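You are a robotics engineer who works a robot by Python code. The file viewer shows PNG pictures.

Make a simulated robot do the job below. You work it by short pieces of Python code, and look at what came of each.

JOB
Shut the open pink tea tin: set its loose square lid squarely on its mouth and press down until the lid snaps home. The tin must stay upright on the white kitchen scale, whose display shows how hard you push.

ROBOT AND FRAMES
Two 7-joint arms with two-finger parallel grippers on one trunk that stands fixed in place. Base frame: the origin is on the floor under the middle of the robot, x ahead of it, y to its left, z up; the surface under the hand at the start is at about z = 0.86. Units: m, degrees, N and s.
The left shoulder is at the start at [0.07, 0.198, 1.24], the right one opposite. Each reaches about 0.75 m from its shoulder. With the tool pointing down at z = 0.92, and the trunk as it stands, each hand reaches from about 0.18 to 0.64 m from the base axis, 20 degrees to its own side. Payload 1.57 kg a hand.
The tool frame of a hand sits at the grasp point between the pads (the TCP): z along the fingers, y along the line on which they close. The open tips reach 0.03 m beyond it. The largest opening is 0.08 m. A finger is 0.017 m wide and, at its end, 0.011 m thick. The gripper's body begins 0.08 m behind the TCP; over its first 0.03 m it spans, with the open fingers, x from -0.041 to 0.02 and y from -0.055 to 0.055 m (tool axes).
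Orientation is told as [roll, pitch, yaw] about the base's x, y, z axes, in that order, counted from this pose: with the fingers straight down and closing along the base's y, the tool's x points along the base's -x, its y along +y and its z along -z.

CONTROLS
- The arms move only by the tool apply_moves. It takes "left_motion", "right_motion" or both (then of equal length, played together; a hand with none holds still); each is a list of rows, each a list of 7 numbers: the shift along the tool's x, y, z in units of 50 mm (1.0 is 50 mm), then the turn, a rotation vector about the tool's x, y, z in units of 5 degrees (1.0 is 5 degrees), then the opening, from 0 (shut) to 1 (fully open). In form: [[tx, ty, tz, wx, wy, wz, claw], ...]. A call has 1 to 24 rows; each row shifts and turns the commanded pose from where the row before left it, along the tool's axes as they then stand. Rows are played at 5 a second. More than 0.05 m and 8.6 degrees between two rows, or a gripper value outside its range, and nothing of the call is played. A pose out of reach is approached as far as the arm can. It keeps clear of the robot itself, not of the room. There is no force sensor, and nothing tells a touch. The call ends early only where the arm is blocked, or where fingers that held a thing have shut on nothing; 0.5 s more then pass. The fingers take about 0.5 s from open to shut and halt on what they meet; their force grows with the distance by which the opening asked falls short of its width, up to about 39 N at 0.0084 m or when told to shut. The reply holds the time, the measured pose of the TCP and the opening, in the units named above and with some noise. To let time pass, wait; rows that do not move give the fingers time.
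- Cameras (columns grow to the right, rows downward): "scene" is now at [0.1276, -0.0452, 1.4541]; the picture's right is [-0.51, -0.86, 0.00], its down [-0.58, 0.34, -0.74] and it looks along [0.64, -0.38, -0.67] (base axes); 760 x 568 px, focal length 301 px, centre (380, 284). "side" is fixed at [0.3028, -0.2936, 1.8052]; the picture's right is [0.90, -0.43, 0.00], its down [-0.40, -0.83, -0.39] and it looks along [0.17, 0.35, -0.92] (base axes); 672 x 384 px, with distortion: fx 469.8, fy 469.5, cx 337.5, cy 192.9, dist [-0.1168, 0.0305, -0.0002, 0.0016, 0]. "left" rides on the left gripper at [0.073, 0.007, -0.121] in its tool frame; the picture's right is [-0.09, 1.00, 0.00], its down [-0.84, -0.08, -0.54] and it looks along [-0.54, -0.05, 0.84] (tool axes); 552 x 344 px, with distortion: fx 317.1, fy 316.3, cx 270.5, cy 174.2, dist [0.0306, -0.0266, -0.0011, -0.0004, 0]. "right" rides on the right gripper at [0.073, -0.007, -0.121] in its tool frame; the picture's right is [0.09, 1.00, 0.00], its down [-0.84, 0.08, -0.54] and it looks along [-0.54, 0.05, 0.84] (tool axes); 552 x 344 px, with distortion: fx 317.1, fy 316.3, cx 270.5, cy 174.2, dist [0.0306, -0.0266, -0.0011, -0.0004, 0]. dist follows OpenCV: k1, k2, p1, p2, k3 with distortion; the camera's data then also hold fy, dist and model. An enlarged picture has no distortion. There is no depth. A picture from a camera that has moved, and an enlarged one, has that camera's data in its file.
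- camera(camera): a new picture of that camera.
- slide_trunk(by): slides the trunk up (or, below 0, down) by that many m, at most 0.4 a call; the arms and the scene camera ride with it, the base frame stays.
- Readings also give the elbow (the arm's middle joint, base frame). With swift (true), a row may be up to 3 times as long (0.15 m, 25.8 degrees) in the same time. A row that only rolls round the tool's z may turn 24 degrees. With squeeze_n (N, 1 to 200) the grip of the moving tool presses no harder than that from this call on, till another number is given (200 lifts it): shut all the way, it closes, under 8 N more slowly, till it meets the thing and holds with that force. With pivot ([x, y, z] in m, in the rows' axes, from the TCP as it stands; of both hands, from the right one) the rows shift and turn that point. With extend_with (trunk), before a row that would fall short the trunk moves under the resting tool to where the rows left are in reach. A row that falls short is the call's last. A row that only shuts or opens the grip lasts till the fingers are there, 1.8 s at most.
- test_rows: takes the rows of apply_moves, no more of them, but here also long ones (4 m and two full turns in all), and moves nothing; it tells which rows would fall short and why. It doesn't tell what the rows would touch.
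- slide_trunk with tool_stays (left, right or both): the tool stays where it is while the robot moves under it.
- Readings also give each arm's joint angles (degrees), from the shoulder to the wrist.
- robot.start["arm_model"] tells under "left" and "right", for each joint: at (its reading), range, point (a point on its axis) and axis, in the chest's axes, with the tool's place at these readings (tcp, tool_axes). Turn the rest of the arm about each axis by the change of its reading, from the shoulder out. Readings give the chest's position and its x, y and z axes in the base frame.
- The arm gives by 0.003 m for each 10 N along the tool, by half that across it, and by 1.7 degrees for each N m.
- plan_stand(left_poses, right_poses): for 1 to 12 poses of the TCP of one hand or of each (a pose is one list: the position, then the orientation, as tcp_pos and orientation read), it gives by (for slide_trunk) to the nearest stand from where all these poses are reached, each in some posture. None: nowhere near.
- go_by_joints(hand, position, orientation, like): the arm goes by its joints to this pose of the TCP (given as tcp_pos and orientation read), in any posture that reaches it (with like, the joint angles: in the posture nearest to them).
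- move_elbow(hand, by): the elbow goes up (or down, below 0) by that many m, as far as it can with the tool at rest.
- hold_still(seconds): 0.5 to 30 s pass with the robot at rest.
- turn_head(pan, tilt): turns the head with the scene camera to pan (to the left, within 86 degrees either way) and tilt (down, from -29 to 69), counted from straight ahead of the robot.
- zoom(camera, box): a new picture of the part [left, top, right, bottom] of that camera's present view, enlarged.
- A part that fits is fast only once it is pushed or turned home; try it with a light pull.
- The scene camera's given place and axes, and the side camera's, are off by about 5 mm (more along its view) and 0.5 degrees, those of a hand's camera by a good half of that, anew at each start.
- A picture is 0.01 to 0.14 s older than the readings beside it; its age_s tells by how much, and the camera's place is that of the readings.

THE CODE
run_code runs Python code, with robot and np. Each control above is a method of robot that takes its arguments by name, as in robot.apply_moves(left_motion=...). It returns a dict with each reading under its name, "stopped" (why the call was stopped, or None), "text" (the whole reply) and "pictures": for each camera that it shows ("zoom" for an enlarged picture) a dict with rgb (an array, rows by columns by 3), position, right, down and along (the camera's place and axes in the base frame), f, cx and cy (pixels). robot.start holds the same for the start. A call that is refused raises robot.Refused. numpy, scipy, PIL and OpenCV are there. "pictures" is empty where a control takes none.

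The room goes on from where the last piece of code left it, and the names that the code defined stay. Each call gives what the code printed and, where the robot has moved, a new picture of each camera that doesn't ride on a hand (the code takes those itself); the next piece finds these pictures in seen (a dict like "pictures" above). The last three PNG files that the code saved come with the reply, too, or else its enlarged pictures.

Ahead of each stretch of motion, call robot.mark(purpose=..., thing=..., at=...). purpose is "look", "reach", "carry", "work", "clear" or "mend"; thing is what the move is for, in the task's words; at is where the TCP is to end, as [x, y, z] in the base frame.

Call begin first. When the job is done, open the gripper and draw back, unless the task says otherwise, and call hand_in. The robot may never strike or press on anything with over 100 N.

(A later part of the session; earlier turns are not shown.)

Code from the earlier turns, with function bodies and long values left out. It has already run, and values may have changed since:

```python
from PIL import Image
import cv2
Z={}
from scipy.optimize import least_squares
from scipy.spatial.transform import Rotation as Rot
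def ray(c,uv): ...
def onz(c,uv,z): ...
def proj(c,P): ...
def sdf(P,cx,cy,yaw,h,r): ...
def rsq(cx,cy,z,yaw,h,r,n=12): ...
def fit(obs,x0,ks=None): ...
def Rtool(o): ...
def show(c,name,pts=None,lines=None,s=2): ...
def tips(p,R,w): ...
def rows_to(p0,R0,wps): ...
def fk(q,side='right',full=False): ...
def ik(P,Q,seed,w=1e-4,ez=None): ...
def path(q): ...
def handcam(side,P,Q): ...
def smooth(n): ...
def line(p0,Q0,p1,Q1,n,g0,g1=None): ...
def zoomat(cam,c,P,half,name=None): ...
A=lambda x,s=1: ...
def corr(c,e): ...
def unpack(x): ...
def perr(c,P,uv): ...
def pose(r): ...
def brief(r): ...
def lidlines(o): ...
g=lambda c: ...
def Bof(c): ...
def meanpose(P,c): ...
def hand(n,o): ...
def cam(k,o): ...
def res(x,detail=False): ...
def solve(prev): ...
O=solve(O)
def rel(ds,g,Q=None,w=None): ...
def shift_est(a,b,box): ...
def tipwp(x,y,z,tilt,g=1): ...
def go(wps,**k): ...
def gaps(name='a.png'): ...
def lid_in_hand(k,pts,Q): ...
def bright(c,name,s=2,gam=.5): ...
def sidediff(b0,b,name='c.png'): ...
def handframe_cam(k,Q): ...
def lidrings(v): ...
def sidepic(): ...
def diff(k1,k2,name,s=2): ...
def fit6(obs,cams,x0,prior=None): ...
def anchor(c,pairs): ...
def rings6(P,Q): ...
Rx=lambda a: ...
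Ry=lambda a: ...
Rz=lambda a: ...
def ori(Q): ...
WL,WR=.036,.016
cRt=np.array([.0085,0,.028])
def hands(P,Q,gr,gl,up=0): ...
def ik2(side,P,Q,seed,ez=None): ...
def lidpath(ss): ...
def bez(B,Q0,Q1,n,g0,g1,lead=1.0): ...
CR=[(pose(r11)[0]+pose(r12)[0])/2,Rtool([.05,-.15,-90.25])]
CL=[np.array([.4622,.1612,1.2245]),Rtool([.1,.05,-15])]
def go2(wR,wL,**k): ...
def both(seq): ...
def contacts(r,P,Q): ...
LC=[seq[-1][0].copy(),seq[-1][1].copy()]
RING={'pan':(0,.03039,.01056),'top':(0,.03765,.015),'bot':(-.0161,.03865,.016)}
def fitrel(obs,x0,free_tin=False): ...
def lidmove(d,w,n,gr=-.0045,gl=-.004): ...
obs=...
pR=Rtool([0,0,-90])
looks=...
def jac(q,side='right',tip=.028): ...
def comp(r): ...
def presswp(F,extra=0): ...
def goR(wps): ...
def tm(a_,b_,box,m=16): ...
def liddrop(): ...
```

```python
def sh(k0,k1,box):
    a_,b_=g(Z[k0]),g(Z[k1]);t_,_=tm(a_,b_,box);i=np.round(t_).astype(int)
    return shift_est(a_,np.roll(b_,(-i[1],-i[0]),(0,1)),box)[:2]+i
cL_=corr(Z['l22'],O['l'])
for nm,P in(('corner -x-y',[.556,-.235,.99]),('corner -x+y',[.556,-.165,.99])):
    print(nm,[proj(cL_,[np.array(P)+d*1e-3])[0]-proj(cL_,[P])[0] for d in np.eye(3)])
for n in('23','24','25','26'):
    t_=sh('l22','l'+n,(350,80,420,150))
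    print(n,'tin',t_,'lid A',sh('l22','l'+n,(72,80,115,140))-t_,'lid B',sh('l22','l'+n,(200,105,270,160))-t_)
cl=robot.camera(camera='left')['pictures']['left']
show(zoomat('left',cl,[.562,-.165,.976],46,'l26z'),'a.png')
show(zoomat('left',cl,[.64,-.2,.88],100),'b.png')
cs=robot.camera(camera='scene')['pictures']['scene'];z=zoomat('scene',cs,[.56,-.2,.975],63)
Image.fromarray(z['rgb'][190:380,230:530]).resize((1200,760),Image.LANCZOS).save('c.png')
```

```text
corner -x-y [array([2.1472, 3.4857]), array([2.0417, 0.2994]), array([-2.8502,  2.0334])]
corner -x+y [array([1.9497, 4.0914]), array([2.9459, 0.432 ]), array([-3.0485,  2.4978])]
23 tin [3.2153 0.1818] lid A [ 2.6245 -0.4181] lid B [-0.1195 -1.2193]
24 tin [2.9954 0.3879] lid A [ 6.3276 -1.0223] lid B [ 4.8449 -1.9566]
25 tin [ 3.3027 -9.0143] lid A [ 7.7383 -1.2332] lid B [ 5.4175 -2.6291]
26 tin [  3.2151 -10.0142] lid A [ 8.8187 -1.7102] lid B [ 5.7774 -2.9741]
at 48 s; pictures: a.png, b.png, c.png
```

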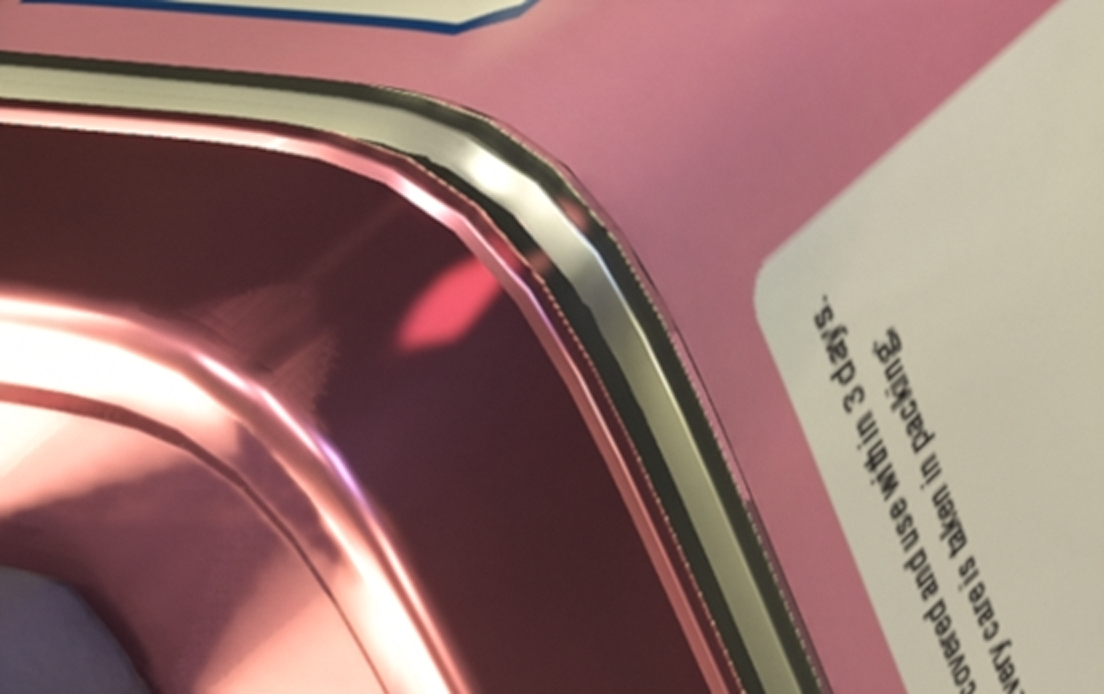

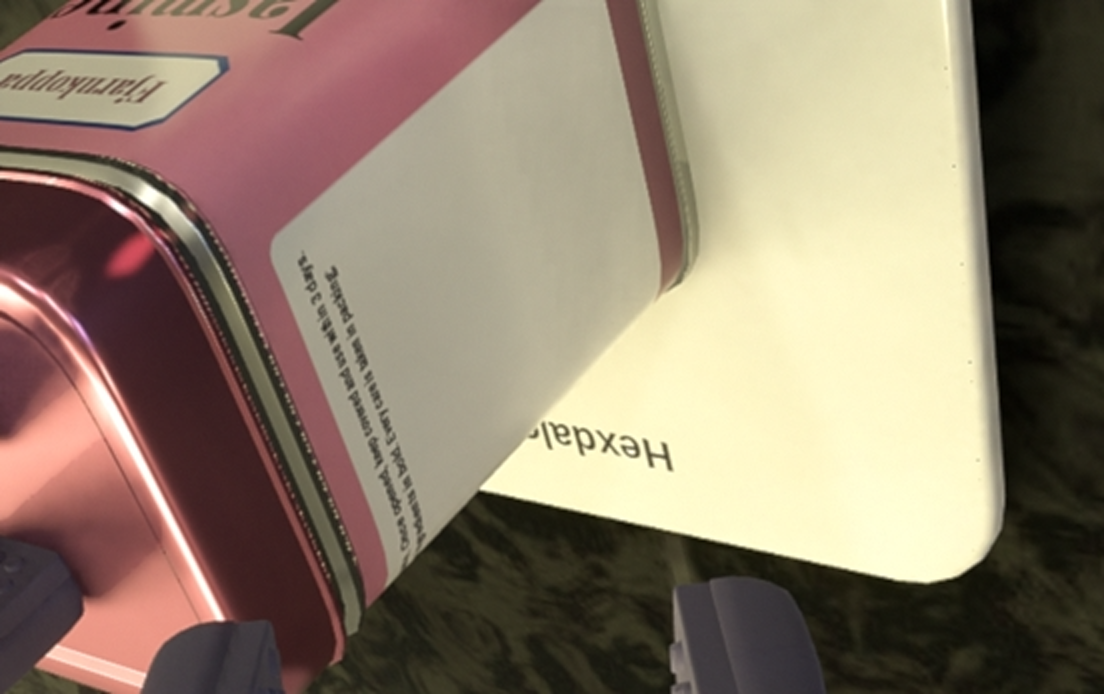

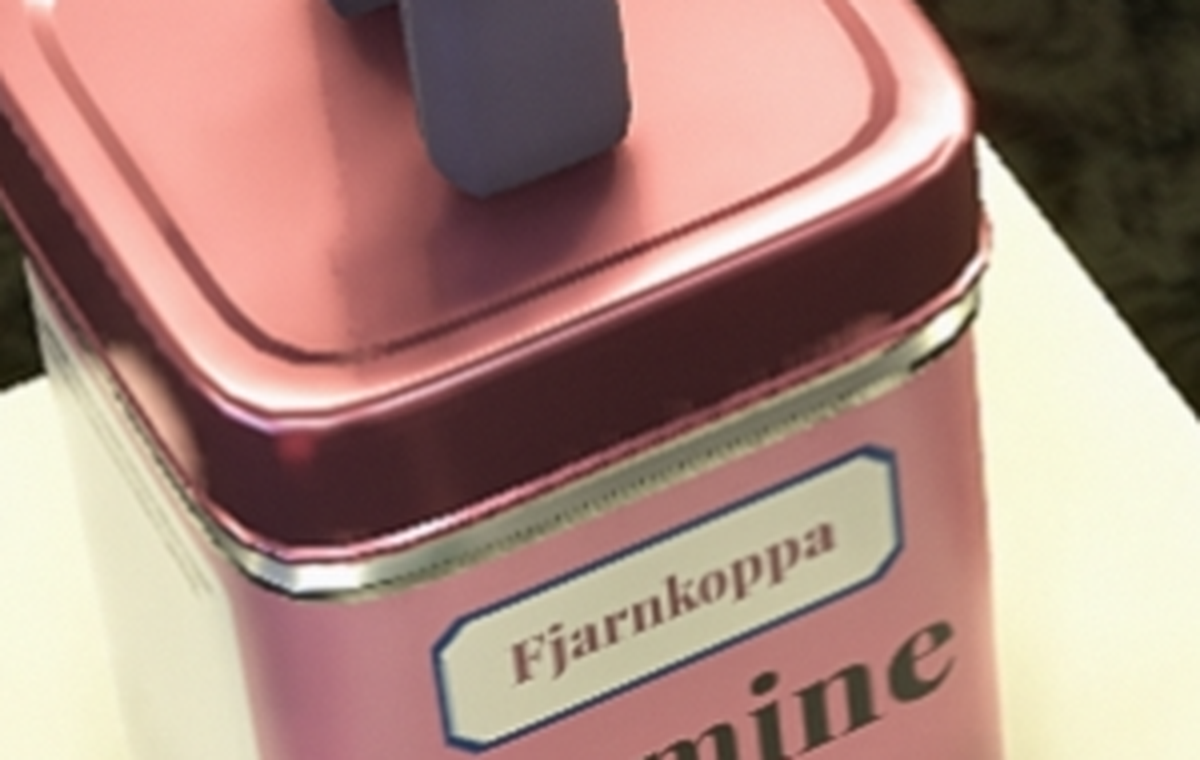

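```python
def Jpx(k,P):
    c=corr(Z[k],O[k[0]]);return np.array([proj(c,[np.array(P)+d*1e-3])[0]-proj(c,[P])[0] for d in np.eye(3)]).T
PA=[.556,-.232,.992];PB=[.557,-.167,.992]
Image.fromarray(np.vstack([Z['d22']['rgb'],Z['d26']['rgb']])).save('a.png')
for n in('23','24','25','26'):
    tl=sh('l22','l'+n,(350,80,420,150));ts=sh('s22','s'+n,(352,235,465,300))
    out=[]
    for P,bl,bs in((PA,(72,80,115,140),(445,120,482,172)),(PB,(200,105,270,160),(298,198,352,228))):
        y_=np.r_[sh('l22','l'+n,bl)-tl,sh('s22','s'+n,bs)-ts];J=np.r_[Jpx('l22',P),Jpx('s22',P)]
        x_,res_,*_=np.linalg.lstsq(J,y_,rcond=None);out.append((np.round(x_,2),np.round(res_**.5,2)))
    print(n,out)
Image.fromarray(np.vstack([np.hstack([Z['l'+n]['rgb'][15:335,70:440] for n in p_]) for p_ in(('22','23'),('24','26'))])).resize((1184,1024),Image.LANCZOS).save('b.png')
```

```text
23 [(array([ 0.33, -0.14, -0.76]), array([0.02])), (array([-0.15, -0.14, -0.18]), array([0.16]))]
24 [(array([ 0.68,  0.06, -1.64]), array([0.04])), (array([ 0.43, -0.11, -1.39]), array([0.35]))]
25 [(array([ 0.88, -0.04, -2.05]), array([0.13])), (array([ 0.47, -0.24, -1.68]), array([0.39]))]
26 [(array([ 0.9 ,  0.08, -2.32]), array([0.21])), (array([ 0.53, -0.38, -1.89]), array([0.47]))]
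at 48 s; pictures: a.png, b.png
```

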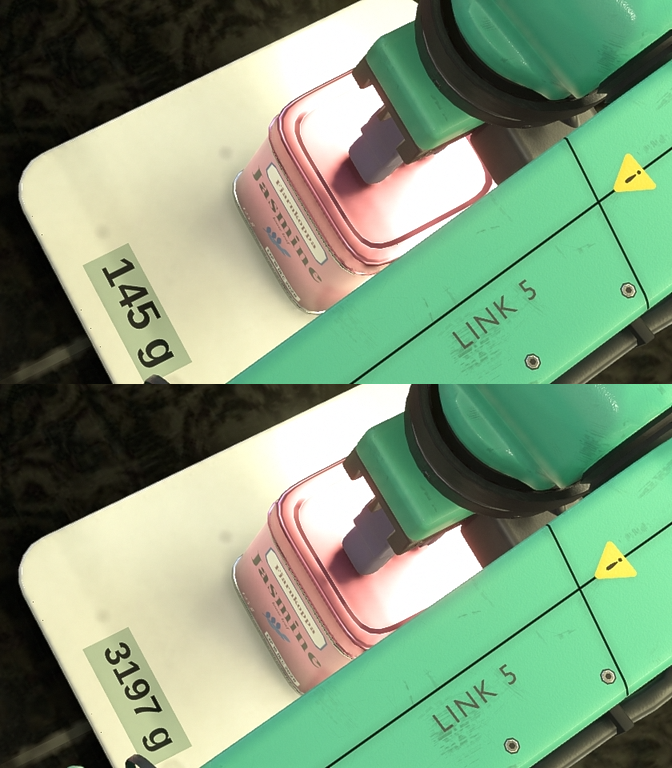

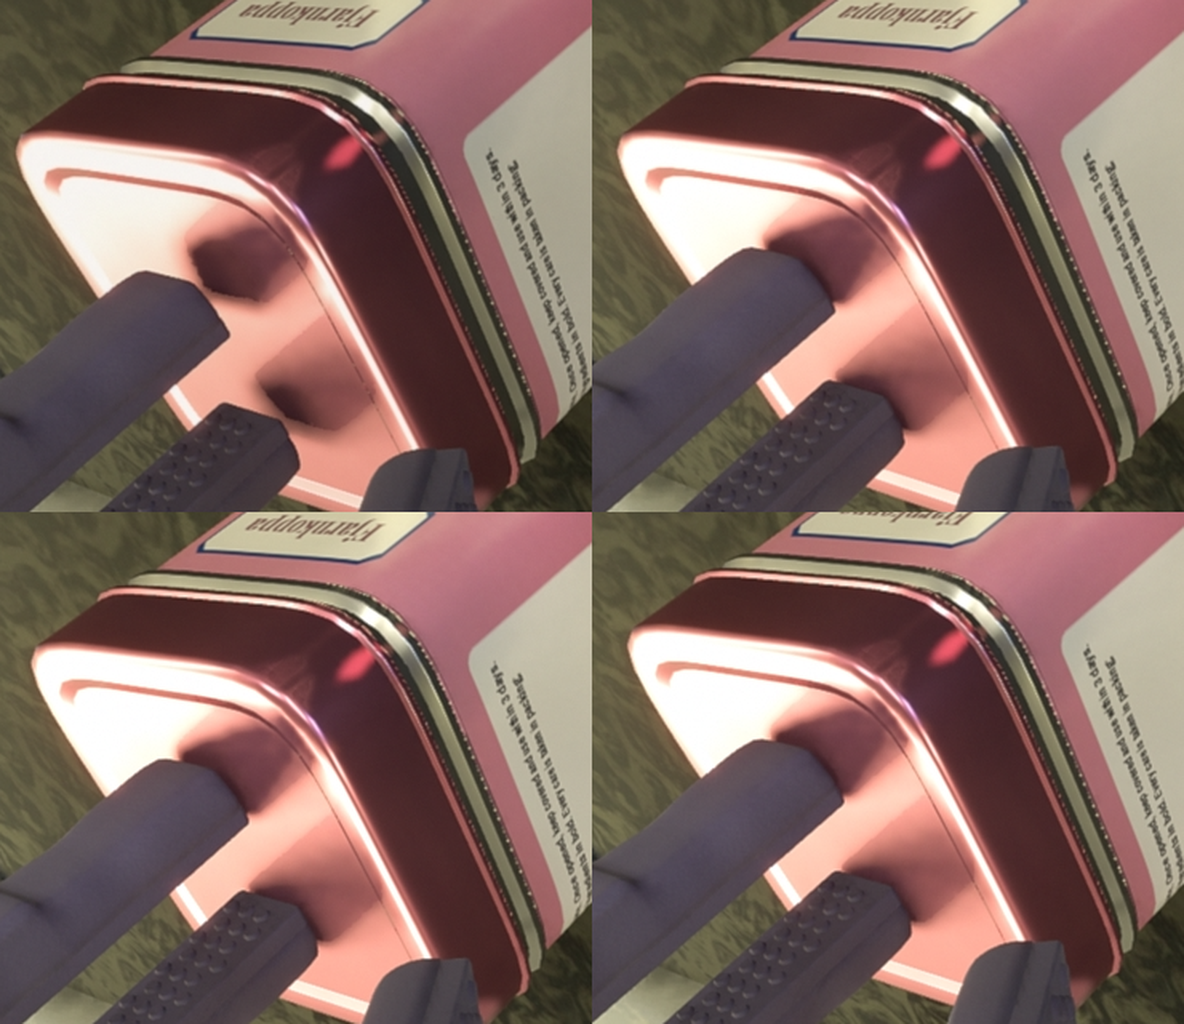

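```python
LC[:]=[np.array([.5905,-.2003,.9965]),Rz(.9)]
(r_b,Qb),(l_b,Qlb)=hands(*LC,.004,.004)
up=presswp(0,-3)
wR=[presswp(26,2),presswp(12,1),presswp(0,.5),up]+bez([up[0],up[0]+[0,-.02,.012],r_b+[0,-.006,.034],r_b],pR,Qb,9,WR/.08,WR/.08)
wL=[(CL[0],CL[1],WL/.08)]*4+line(CL[0],CL[1],l_b,Qlb,9,WL/.08)
w2=both([(*LC,g_,g_) for g_ in(.0015,-.0005,-.002,-.003)])
print(np.array([(w[0]+w[1]@cRt-[.5905,-.2003,.996])*1e3 for w in wR]))
t=robot.test_rows(right_motion=rows_to(*CR,wR+w2[0]),left_motion=rows_to(*CL,wL+w2[1]))['text'];print(t)
if t.startswith('every'):
    robot.mark(purpose='reach',thing='square lid, for a light pull',at=[float(x) for x in w2[0][-1][0]])
    r=go2(wR+w2[0],wL+w2[1]);contacts(r,*LC)
    def looks2(n):
        Z['l'+n]=robot.zoom(camera='left',box=[130,15,410,191])['pictures']['zoom'];bright(Z['l'+n],'a.png',gam=.8)
        Z['s'+n]=robot.zoom(camera='scene',box=[268,268,406,371])['pictures']['zoom'];show(Z['s'+n],'b.png',s=1.5)
        Z['d'+n]=robot.zoom(camera='side',box=[370,225,520,311])['pictures']['zoom']
    looks2('27')
```

```text
[[ -1.3411   5.8037  -8.941 ]
 [ -0.9059   7.3228  -3.4748]
 [ -0.5331   8.6247   0.8533]
 [ -0.5331   8.6247   4.3533]
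 [ -0.4745   6.6077   5.6043]
 [ -0.3321   0.5445   8.714 ]
 [ -0.1569  -9.3761  12.3123]
 [  0.019  -21.6356  14.5668]
 [  0.1883 -33.366   13.7072]
 [  0.3561 -41.6486   8.9412]
 [  0.5185 -45.2016   1.2986]
 [  0.6487 -45.2564  -6.1983]
 [  0.7021 -44.6945  -9.5   ]]
every row is in reach
None 51.8 [0.0037, -0.001, 1.2397]
right err mm [-1.  -4.7 -2.5] deg [-0.09  0.23 -0.26] 0.0159 [80.0, 35.0, -70.5, 39.3, -99.1, 88.1, -88.3]
left err mm [ 0.4  2.2 -0.4] deg [0.38 0.01 0.14] 0.0371 [86.1, 4.1, -97.3, 69.1, 87.8, -40.4, 60.2]
contacts in lid frame [ -1.1 -42.5 -12.5] [ 0.4 40.1 -9.4] dist 82.7
at 52 s; pictures: scene, side, a.png, b.png
```

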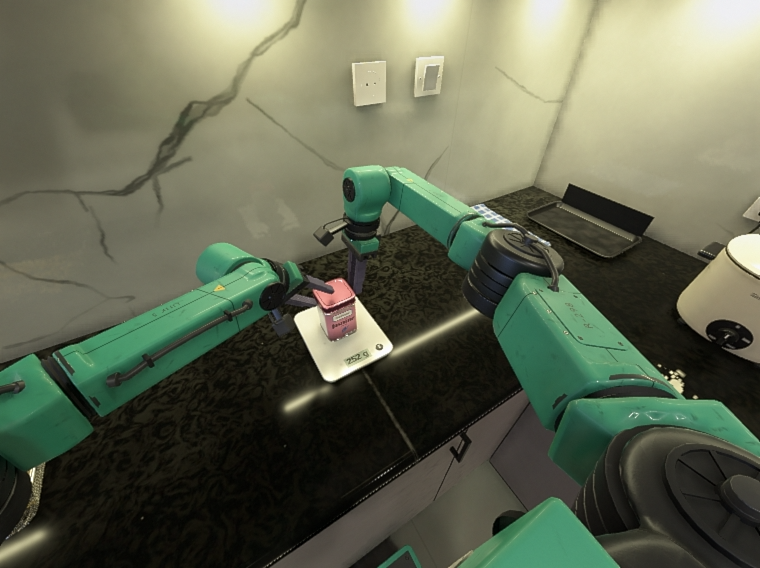

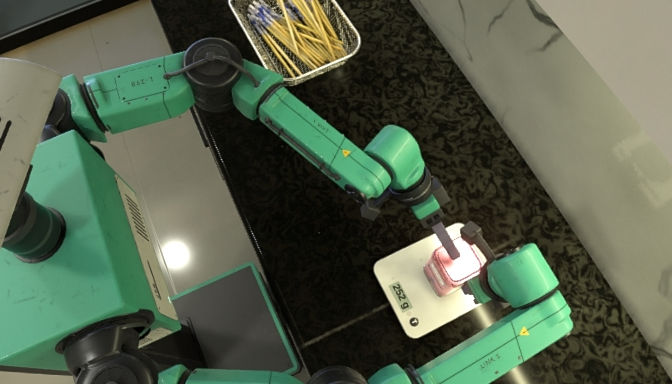

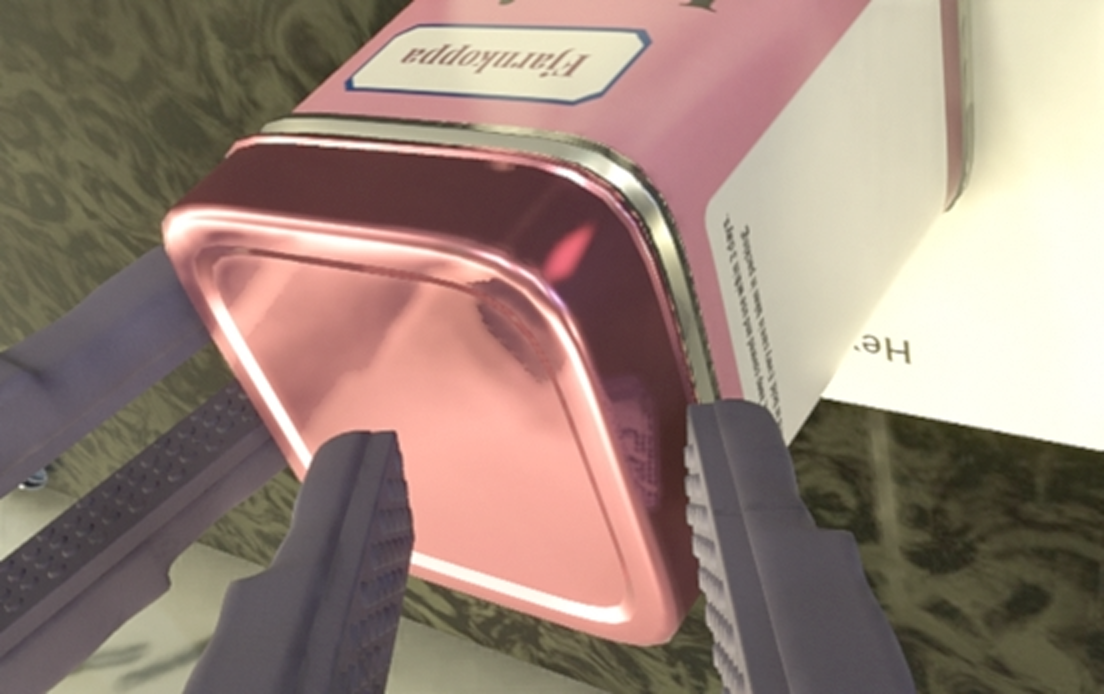

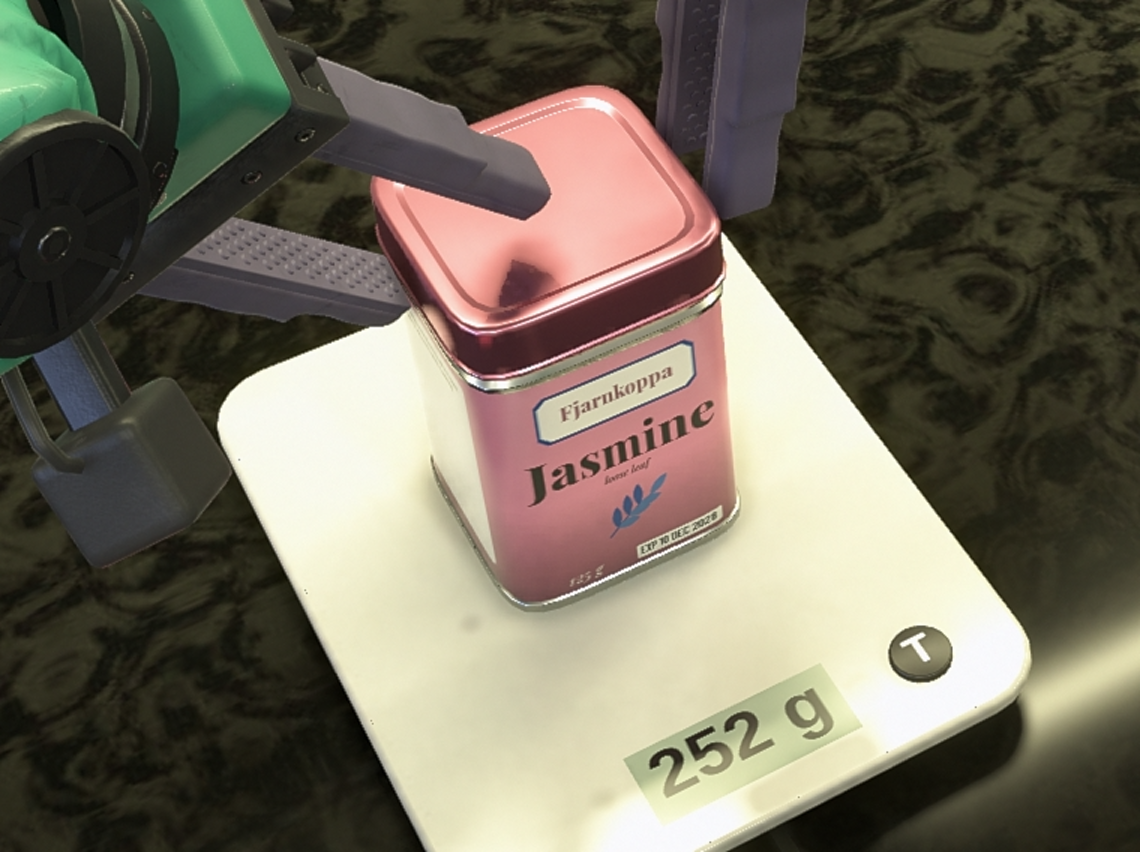

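```python
robot.mark(purpose='work',thing='square lid, light pull',at=[float(x) for x in CR[0]+[0,0,.001]])
r=lidmove([0,0,.8],[0,0,0],3,-.003,-.003);looks2('28')
```

```text
None 52.4 [0.004, -0.0011, 1.2397]
right err mm [-0.5 -4.6 -2.2] deg [-0.09  0.23 -0.26] 0.0159 [80.1, 34.9, -70.6, 39.0, -99.2, 88.1, -88.4]
left err mm [ 0.8  2.1 -1. ] deg [0.47 0.01 0.27] 0.0371 [86.1, 4.0, -97.3, 68.9, 87.8, -40.5, 60.2]
contacts in lid frame [ -0.6 -42.4 -12.2] [  0.8  40.1 -10. ] dist 82.5
at 52 s; pictures: scene, side, a.png, b.png
```

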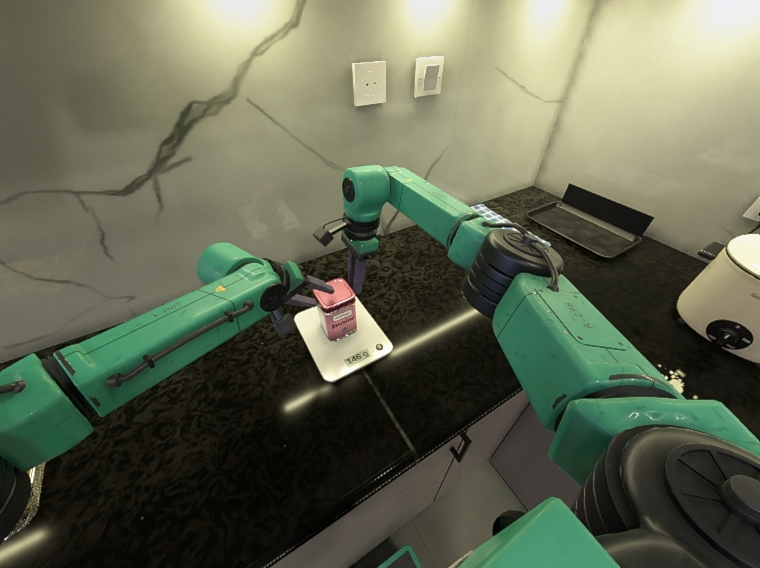

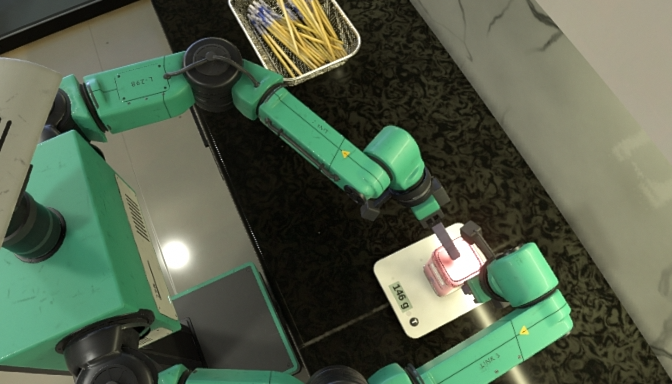

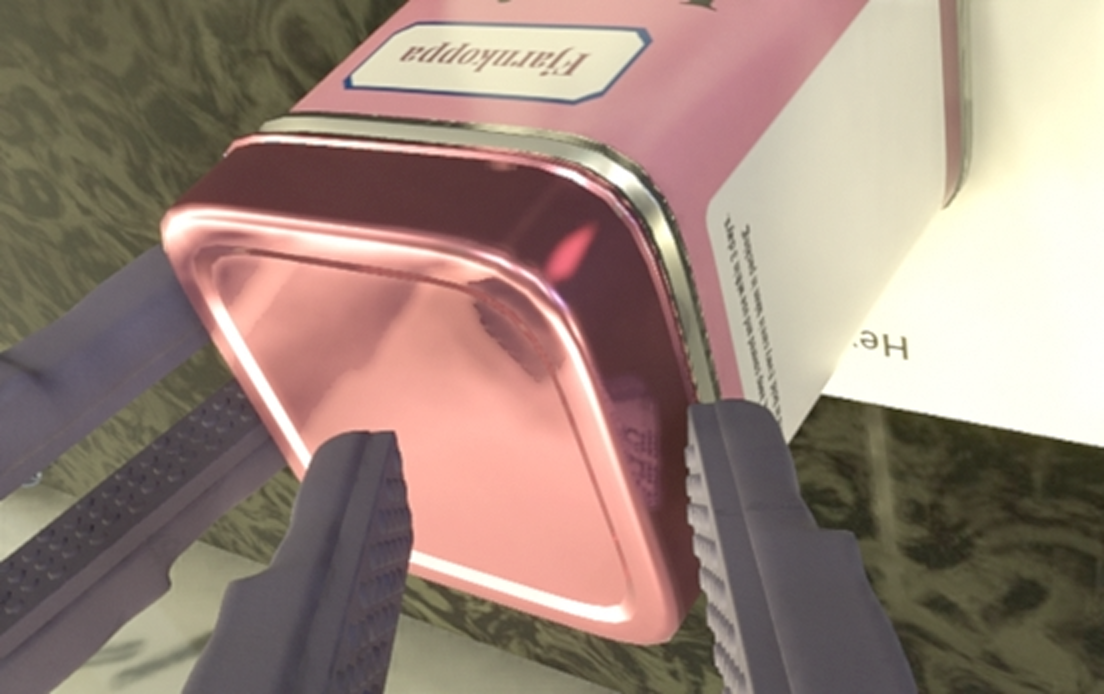

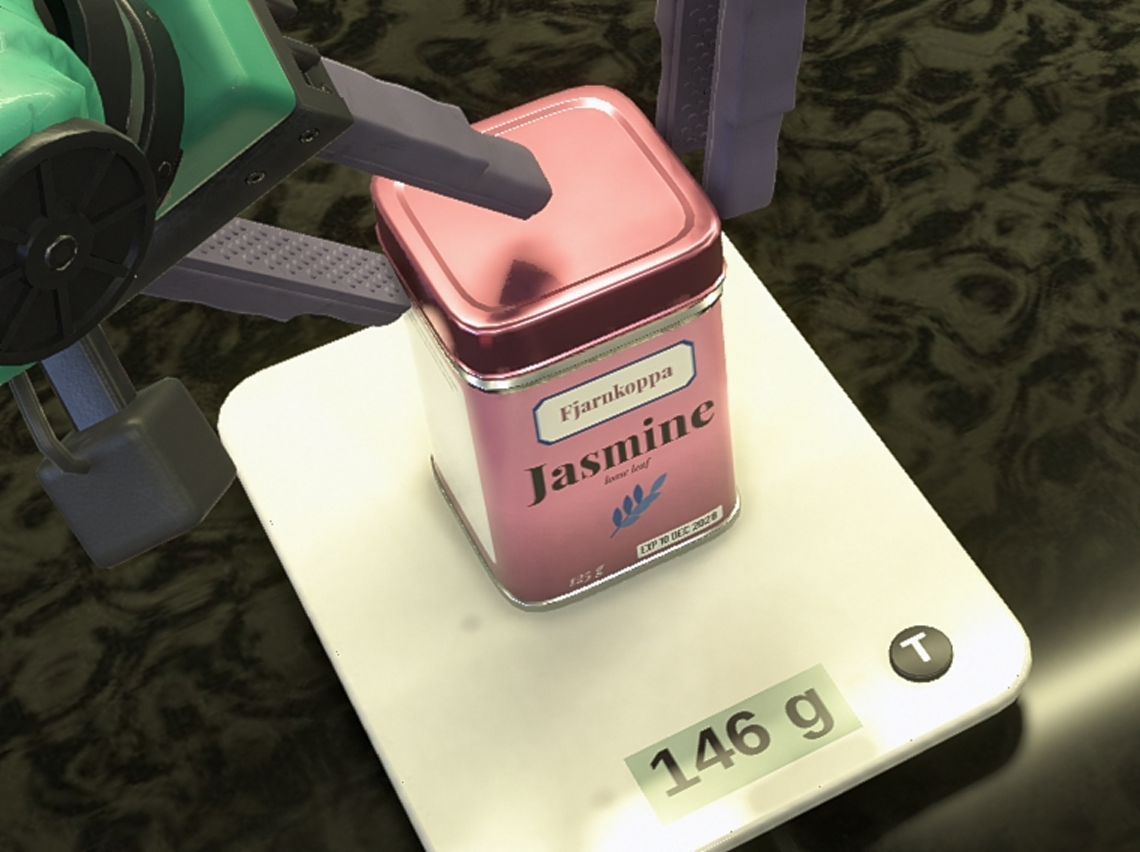

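```python
r=lidmove([0,0,.6],[0,0,0],3,-.003,-.003);looks2('29')
```

```text
None 53.3 [0.0042, -0.0011, 1.2397]
right err mm [-0.9 -2.7 -2.8] deg [-0.19  0.22 -0.26] 0.0159 [80.2, 35.2, -70.6, 39.6, -99.1, 88.3, -88.0]
left err mm [ 0.5  2.1 -1.5] deg [0.47 0.01 0.27] 0.0371 [86.2, 4.1, -97.3, 69.2, 87.6, -40.5, 60.5]
contacts in lid frame [ -1.  -40.5 -12.8] [  0.5  40.1 -10.5] dist 80.7
at 53 s; pictures: scene, side, a.png, b.png
```

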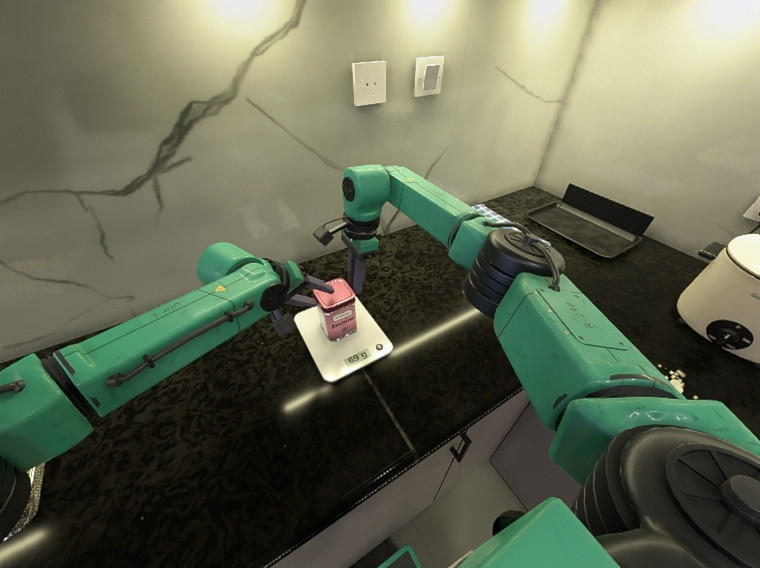

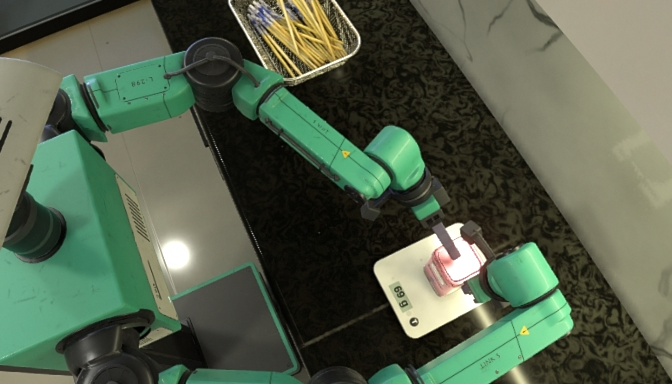

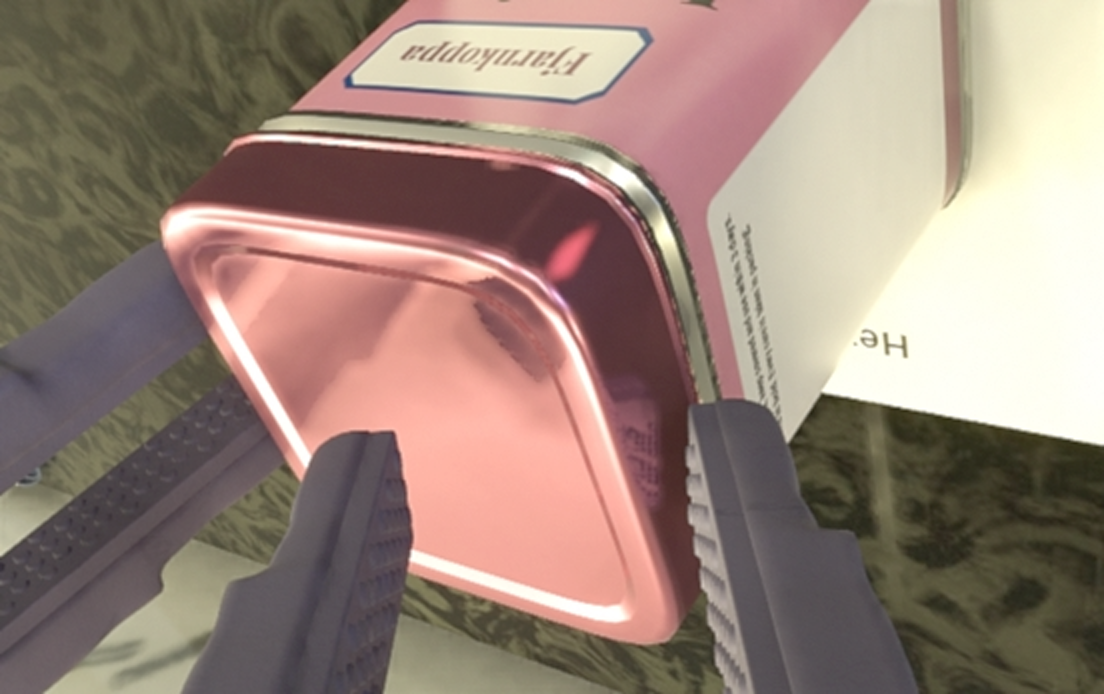

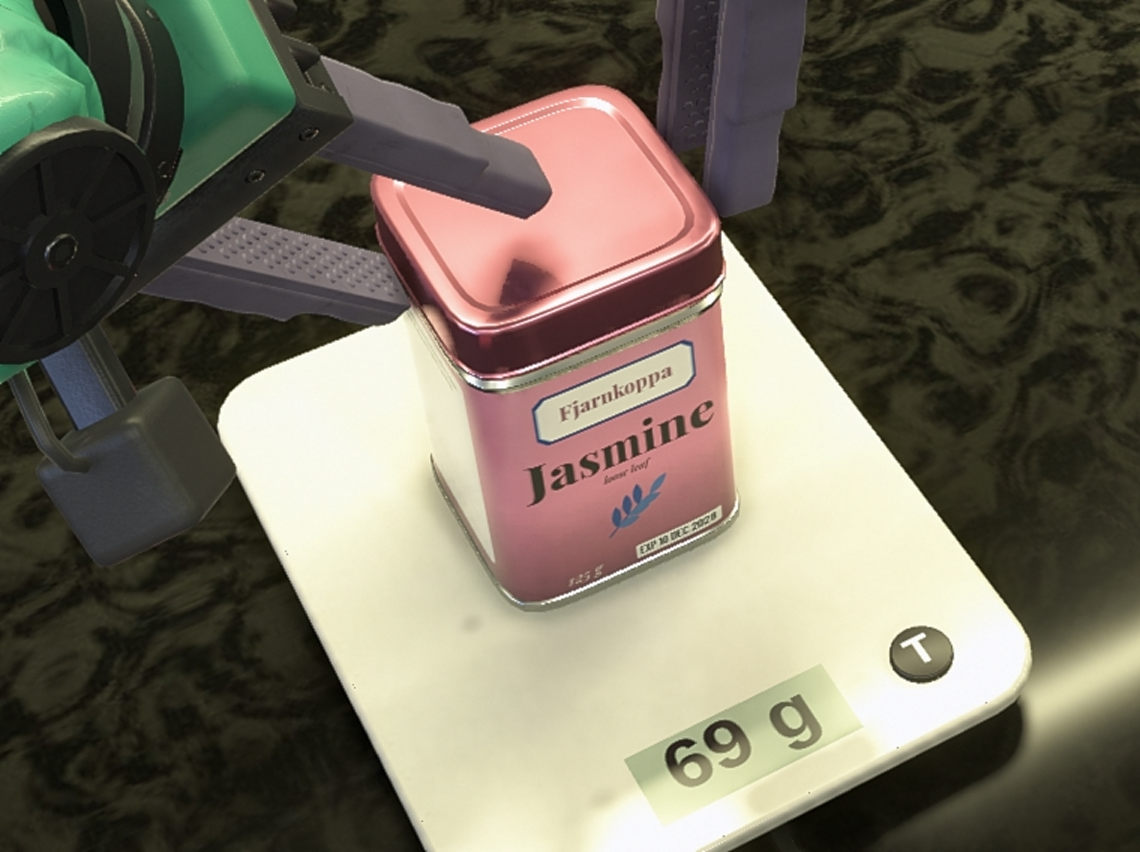

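```python
for n in('23','24','25','26','27','28','29'):
    ts=sh('s22','s'+n,(352,235,465,300));tb=sh('s22','s'+n,(400,315,485,375))
    td=sh('d22','d'+n,(262,190,292,262))
    print(n,'A',np.round(sh('s22','s'+n,(452,140,480,172))-ts,2),'B',np.round(sh('s22','s'+n,(298,208,352,228))-ts,2),'far',np.round(sh('s22','s'+n,(402,52,426,80))-ts,2),'tin low',np.round(tb-ts,2),'side lid',np.round(sh('d22','d'+n,(335,215,385,255))-td,2))
print(Jpx('s22',PA),Jpx('d22',PA))
Image.fromarray(np.vstack([np.hstack([Z['s'+n]['rgb'][140:300,270:500] for n in p_]) for p_ in(('22','24'),('26','28'))])).resize((1380,960),Image.LANCZOS).save('a.png')
Image.fromarray(np.vstack([Z['l21']['rgb'][10:210,70:400],Z['l28']['rgb'][10:210,70:400]])).resize((990,1200),Image.LANCZOS).save('b.png')
```

```text
23 A [0.15 0.7 ] B [0.49 0.3 ] far [0.19 1.27] tin low [ 0.01 -0.1 ] side lid [-0.04  0.59]
24 A [-0.67  1.96] B [0.22 1.42] far [-0.02  2.96] tin low [-0.05 -0.01] side lid [ 0.01 -0.04]
25 A [-0.57  2.11] B [0.57 1.67] far [0.08 3.24] tin low [-0.55  0.06] side lid [-0.32  0.07]
26 A [-0.93  2.73] B [0.88 1.75] far [-0.02  3.75] tin low [-0.18 -0.25] side lid [-0.14  0.4 ]
27 A [0.15 2.28] B [-0.6   1.36] far [0.15 1.28] tin low [0.11 0.18] side lid [-0.59  0.27]
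28 A [-0.09  2.34] B [0.07 1.33] far [0.29 1.26] tin low [0.07 0.16] side lid [-0.62  0.82]
29 A [0.62 1.63] B [-0.11  1.08] far [0.79 1.  ] tin low [-0.04  0.23] side lid [-0.01  0.97]
[[-1.1716 -2.3001 -0.1525]
 [-1.5677  0.9324 -1.8232]] [[ 2.1206 -1.285   0.5735]
 [-1.0723 -2.2227 -0.505 ]]
at 53 s; pictures: a.png, b.png
```

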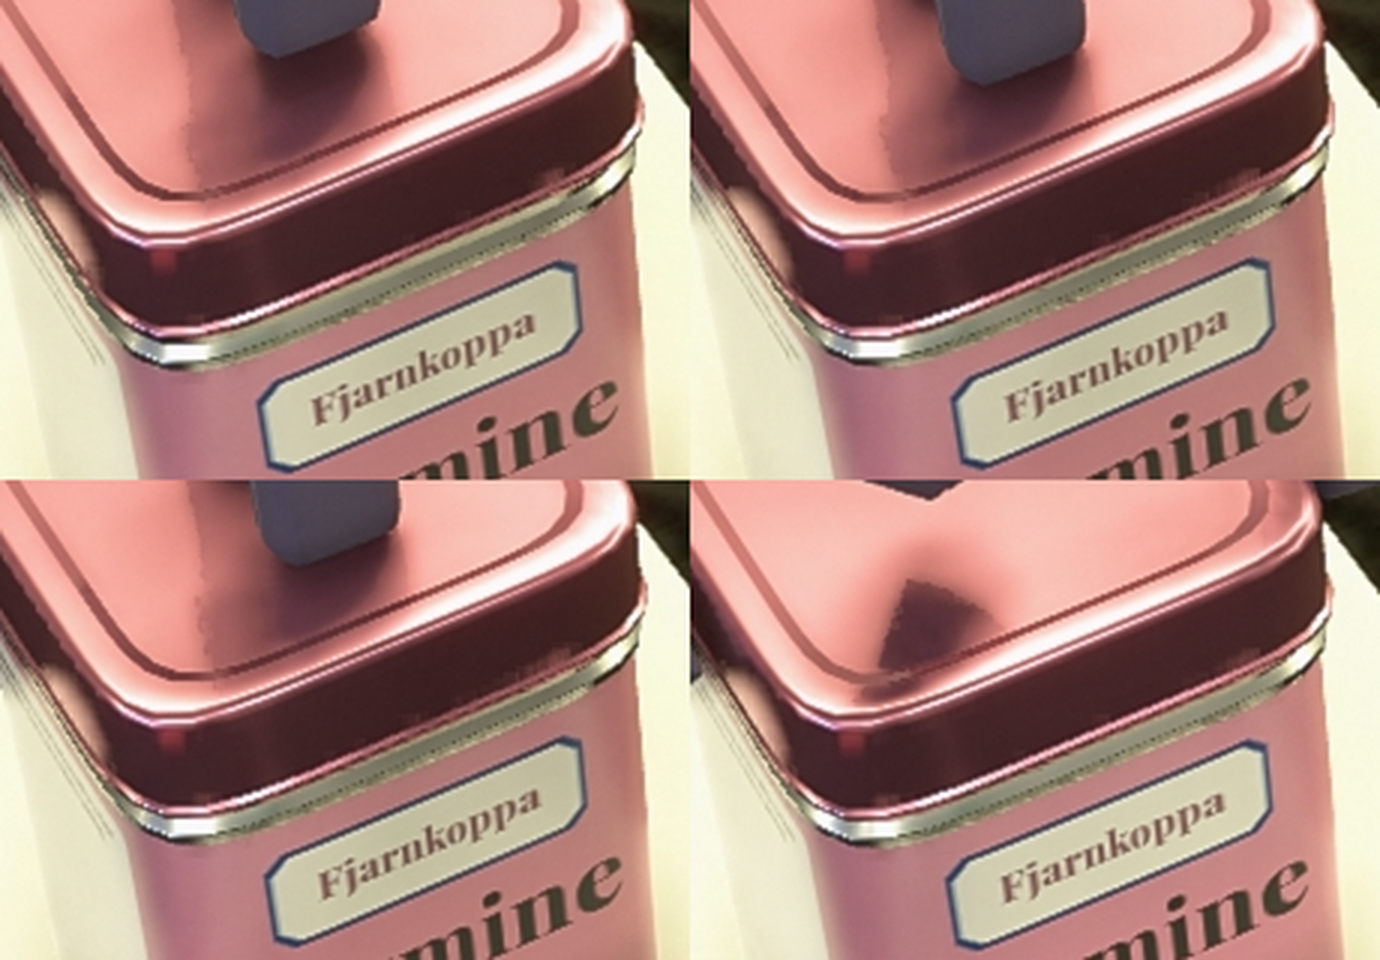

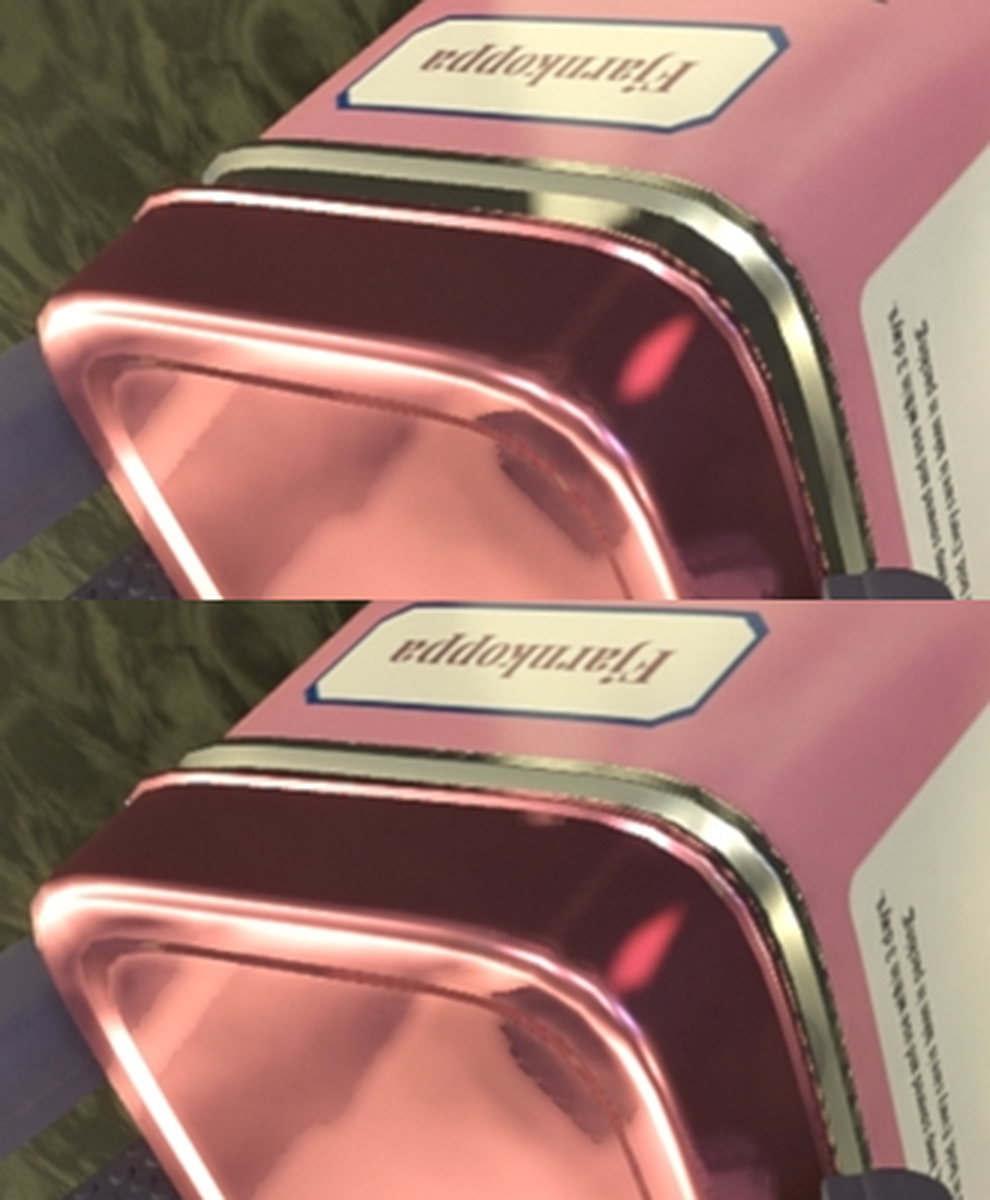

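```python
labs={'s17':A([(533,579),(541,567),(698,501),(708,506),(711,542),(702,555),(549,618),(538,612)],1.5),
's18':A([(527,411),(535,401),(680,342),(689,347),(691,379),(683,391),(543,448),(533,443)],1.5),
's28':A([(532,411),(539,401),(686,340),(694,344),(696,377),(688,389),(547,446),(537,441)],1.5),
'l28':A([(607,94),(578,104),(347,88),(343,78),(383,27),(405,22),(641,29),(651,40)],2)}
v18,c18=fitrel(obs,[592,-200,1012,0,0,0])
c=c18['s18'];d=ray(c,labs['s18']);t=O['rim'];xl=(t[0]-36.6)/1e3
LAB=c['position']+d*((xl-c['position'][0])/d[:,0])[:,None]
print('check in l18',proj(c18['l18'],LAB[:3])*2,'seen (690,37) (660,45) (438,38)')
sh_l=sh('l18','l28',(80,100,140,150));print(sh_l)
ob=[('s28','pan',A([(490,134),(525,121),(560,109),(590,106),(612,120),(648,165),(680,208),(686,226),(677,242),(654,254),(585,280),(490,307),(465,299),(448,282),(424,240),(403,203)],1.5)),
('s28','top',A([(490,115),(525,101),(560,89),(645,115),(675,154),(705,194)],1.5)),
('l28','bot',A([(285,137),(380,142),(480,149),(660,262),(680,330),(692,385)],2)),
('l28','pan',A([(240,252),(340,270),(440,287),(560,410),(595,500),(622,575),(440,562),(510,584),(575,603),(228,290),(268,368),(305,438)],2))]
def f(v,det=False):
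    cams={k:corr(corr(Z[k],O[k[0]]),v[9+6*i:15+6*i]) for i,k in enumerate(('s28','l28'))}
    T=Rz(v[8]);o0=O['rim'][:3]/1e3;LW=(LAB-o0)@T.T+o0+np.r_[v[6:8],0]/1e3
    Q=Rot.from_euler('xyz',v[3:6],degrees=True).as_matrix()@T@Rz(t[3]);P=o0+(v[:3]+np.r_[v[6:8],0])/1e3;out=[]
    for k,kind,pts in ob:
        c=cams[k];dz_,h,rr=RING[kind];o=Q.T@(c['position']-P);d=ray(c,pts)@Q;out.append(sdf(o+d*((dz_-o[2])/d[:,2])[:,None],0,0,0,h,rr)*1e3/.5)
    for k in cams:out+= [perr(cams[k],LW[i],labs[k][i])/.4 for i in range(8)]
    out.append(v[9:]/np.tile([1.5,1.5,1.5,.2,.2,.2],2));return np.concatenate(out)
s=least_squares(f,np.r_[0,0,2,np.zeros(18)]);print('lid rel. rim',s.x[:6],'tin moved',s.x[6:9],np.sqrt(np.mean(s.fun**2)),np.sqrt(np.diag(np.linalg.inv(s.jac.T@s.jac)))[:6])
# neck height from picture 18
c=c18['l18'];d=ray(c,A([(400,77),(450,79),(520,82)],2));print('shoulder top below rim mm',(t[2]/1e3-(c['position']+d*(((t[0]-36.2)/1e3-c['position'][0])/d[:,0])[:,None])[:,2])*1e3)
```

```text
lid - rim [-0.3923 -1.2861 21.2451] angles [-0.0774 -0.8835 -0.6131] sd [0.3118 0.2513 0.3347 0.2039 0.1715 0.2273]
[('l18', 'rim', 0.51), ('l18', 'bot', 0.31), ('l18', 'pan', 0.83), ('s18', 'rim', 0.72), ('s18', 'pan', 0.76), ('s18', 'top', 0.24), ('d18', 'pan', 0.39), ('d18', 'top', 0.27)]
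check in l18 [[683.2838  43.4209]
 [658.3384  52.3507]
 [435.3741  43.2777]] seen (690,37) (660,45) (438,38)
[-0.9538 -6.1225]
lid rel. rim [ 1.3914 -0.3259  1.1904  0.9435 -1.4637  1.2347] tin moved [-2.4162 -0.4717 -0.2178] 1.3140190562286291 [0.44   0.4027 0.4967 0.3226 0.2901 0.498 ]
shoulder top below rim mm [18.4784 18.6281 18.7734]
at 53 s; pictures: none, as the robot has not moved
```

```python
P_=LC[0]+[0,0,-.0014]
w1=both([(LC[0]+[0,0,-.0009],LC[1],-.002,-.002),(P_,LC[1],.0,.0),(P_,LC[1],.004,.004)])
ra,la=w1[0][-1],w1[1][-1]
Rend=ra[0]+[-.07,-.07,.09];Lend=la[0]+[-.06,.13,.08]
wR=w1[0]+bez([ra[0],ra[0]+[0,-.035,.015],Rend+[.03,.005,-.02],Rend],ra[1],ra[1],9,WR/.08,1)
wL=w1[1]+bez([la[0],la[0]+[0,.06,.01],Lend+[.03,-.03,-.03],Lend],la[1],la[1],9,WL/.08,1)
tt=robot.test_rows(right_motion=rows_to(*CR,wR),left_motion=rows_to(*CL,wL))['text'];print(tt)
if tt.startswith('every'):
    robot.mark(purpose='clear',thing='shut tea tin',at=[float(x) for x in Rend])
    r=go2(wR,wL)
    Z['s30']=robot.zoom(camera='scene',box=[268,268,406,371])['pictures']['zoom'];show(Z['s30'],'a.png',s=1.5)
    Z['d30']=robot.zoom(camera='side',box=[370,225,520,311])['pictures']['zoom'];show(Z['d30'],'b.png',s=1.6)
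    cr=robot.camera(camera='right')['pictures']['right'];show(cr,'c.png')
    ts=sh('s22','s30',(352,235,465,300));print(sh('s22','s30',(452,140,480,172))-ts,sh('s22','s30',(298,208,352,228))-ts,sh('s22','s30',(402,52,426,80))-ts)
```

```text
every row is in reach
None 56.1 [0.0035, -0.0008, 1.2393]
right err mm [-1.2 -1.7 -3. ] deg [ 0.21  0.13 -0.07] 0.08 [84.7, 57.3, -67.0, 61.7, -94.4, 100.5, -87.2]
left err mm [0.8 0.5 0. ] deg [ 0.09  0.   -0.07] 0.0799 [97.1, 40.6, -95.2, 110.6, 90.0, -46.5, 65.7]
[-0.7247  1.5624] [-0.1151  1.1422] [-0.6949  1.763 ]
at 56 s; pictures: scene, side, a.png, b.png, c.png
```

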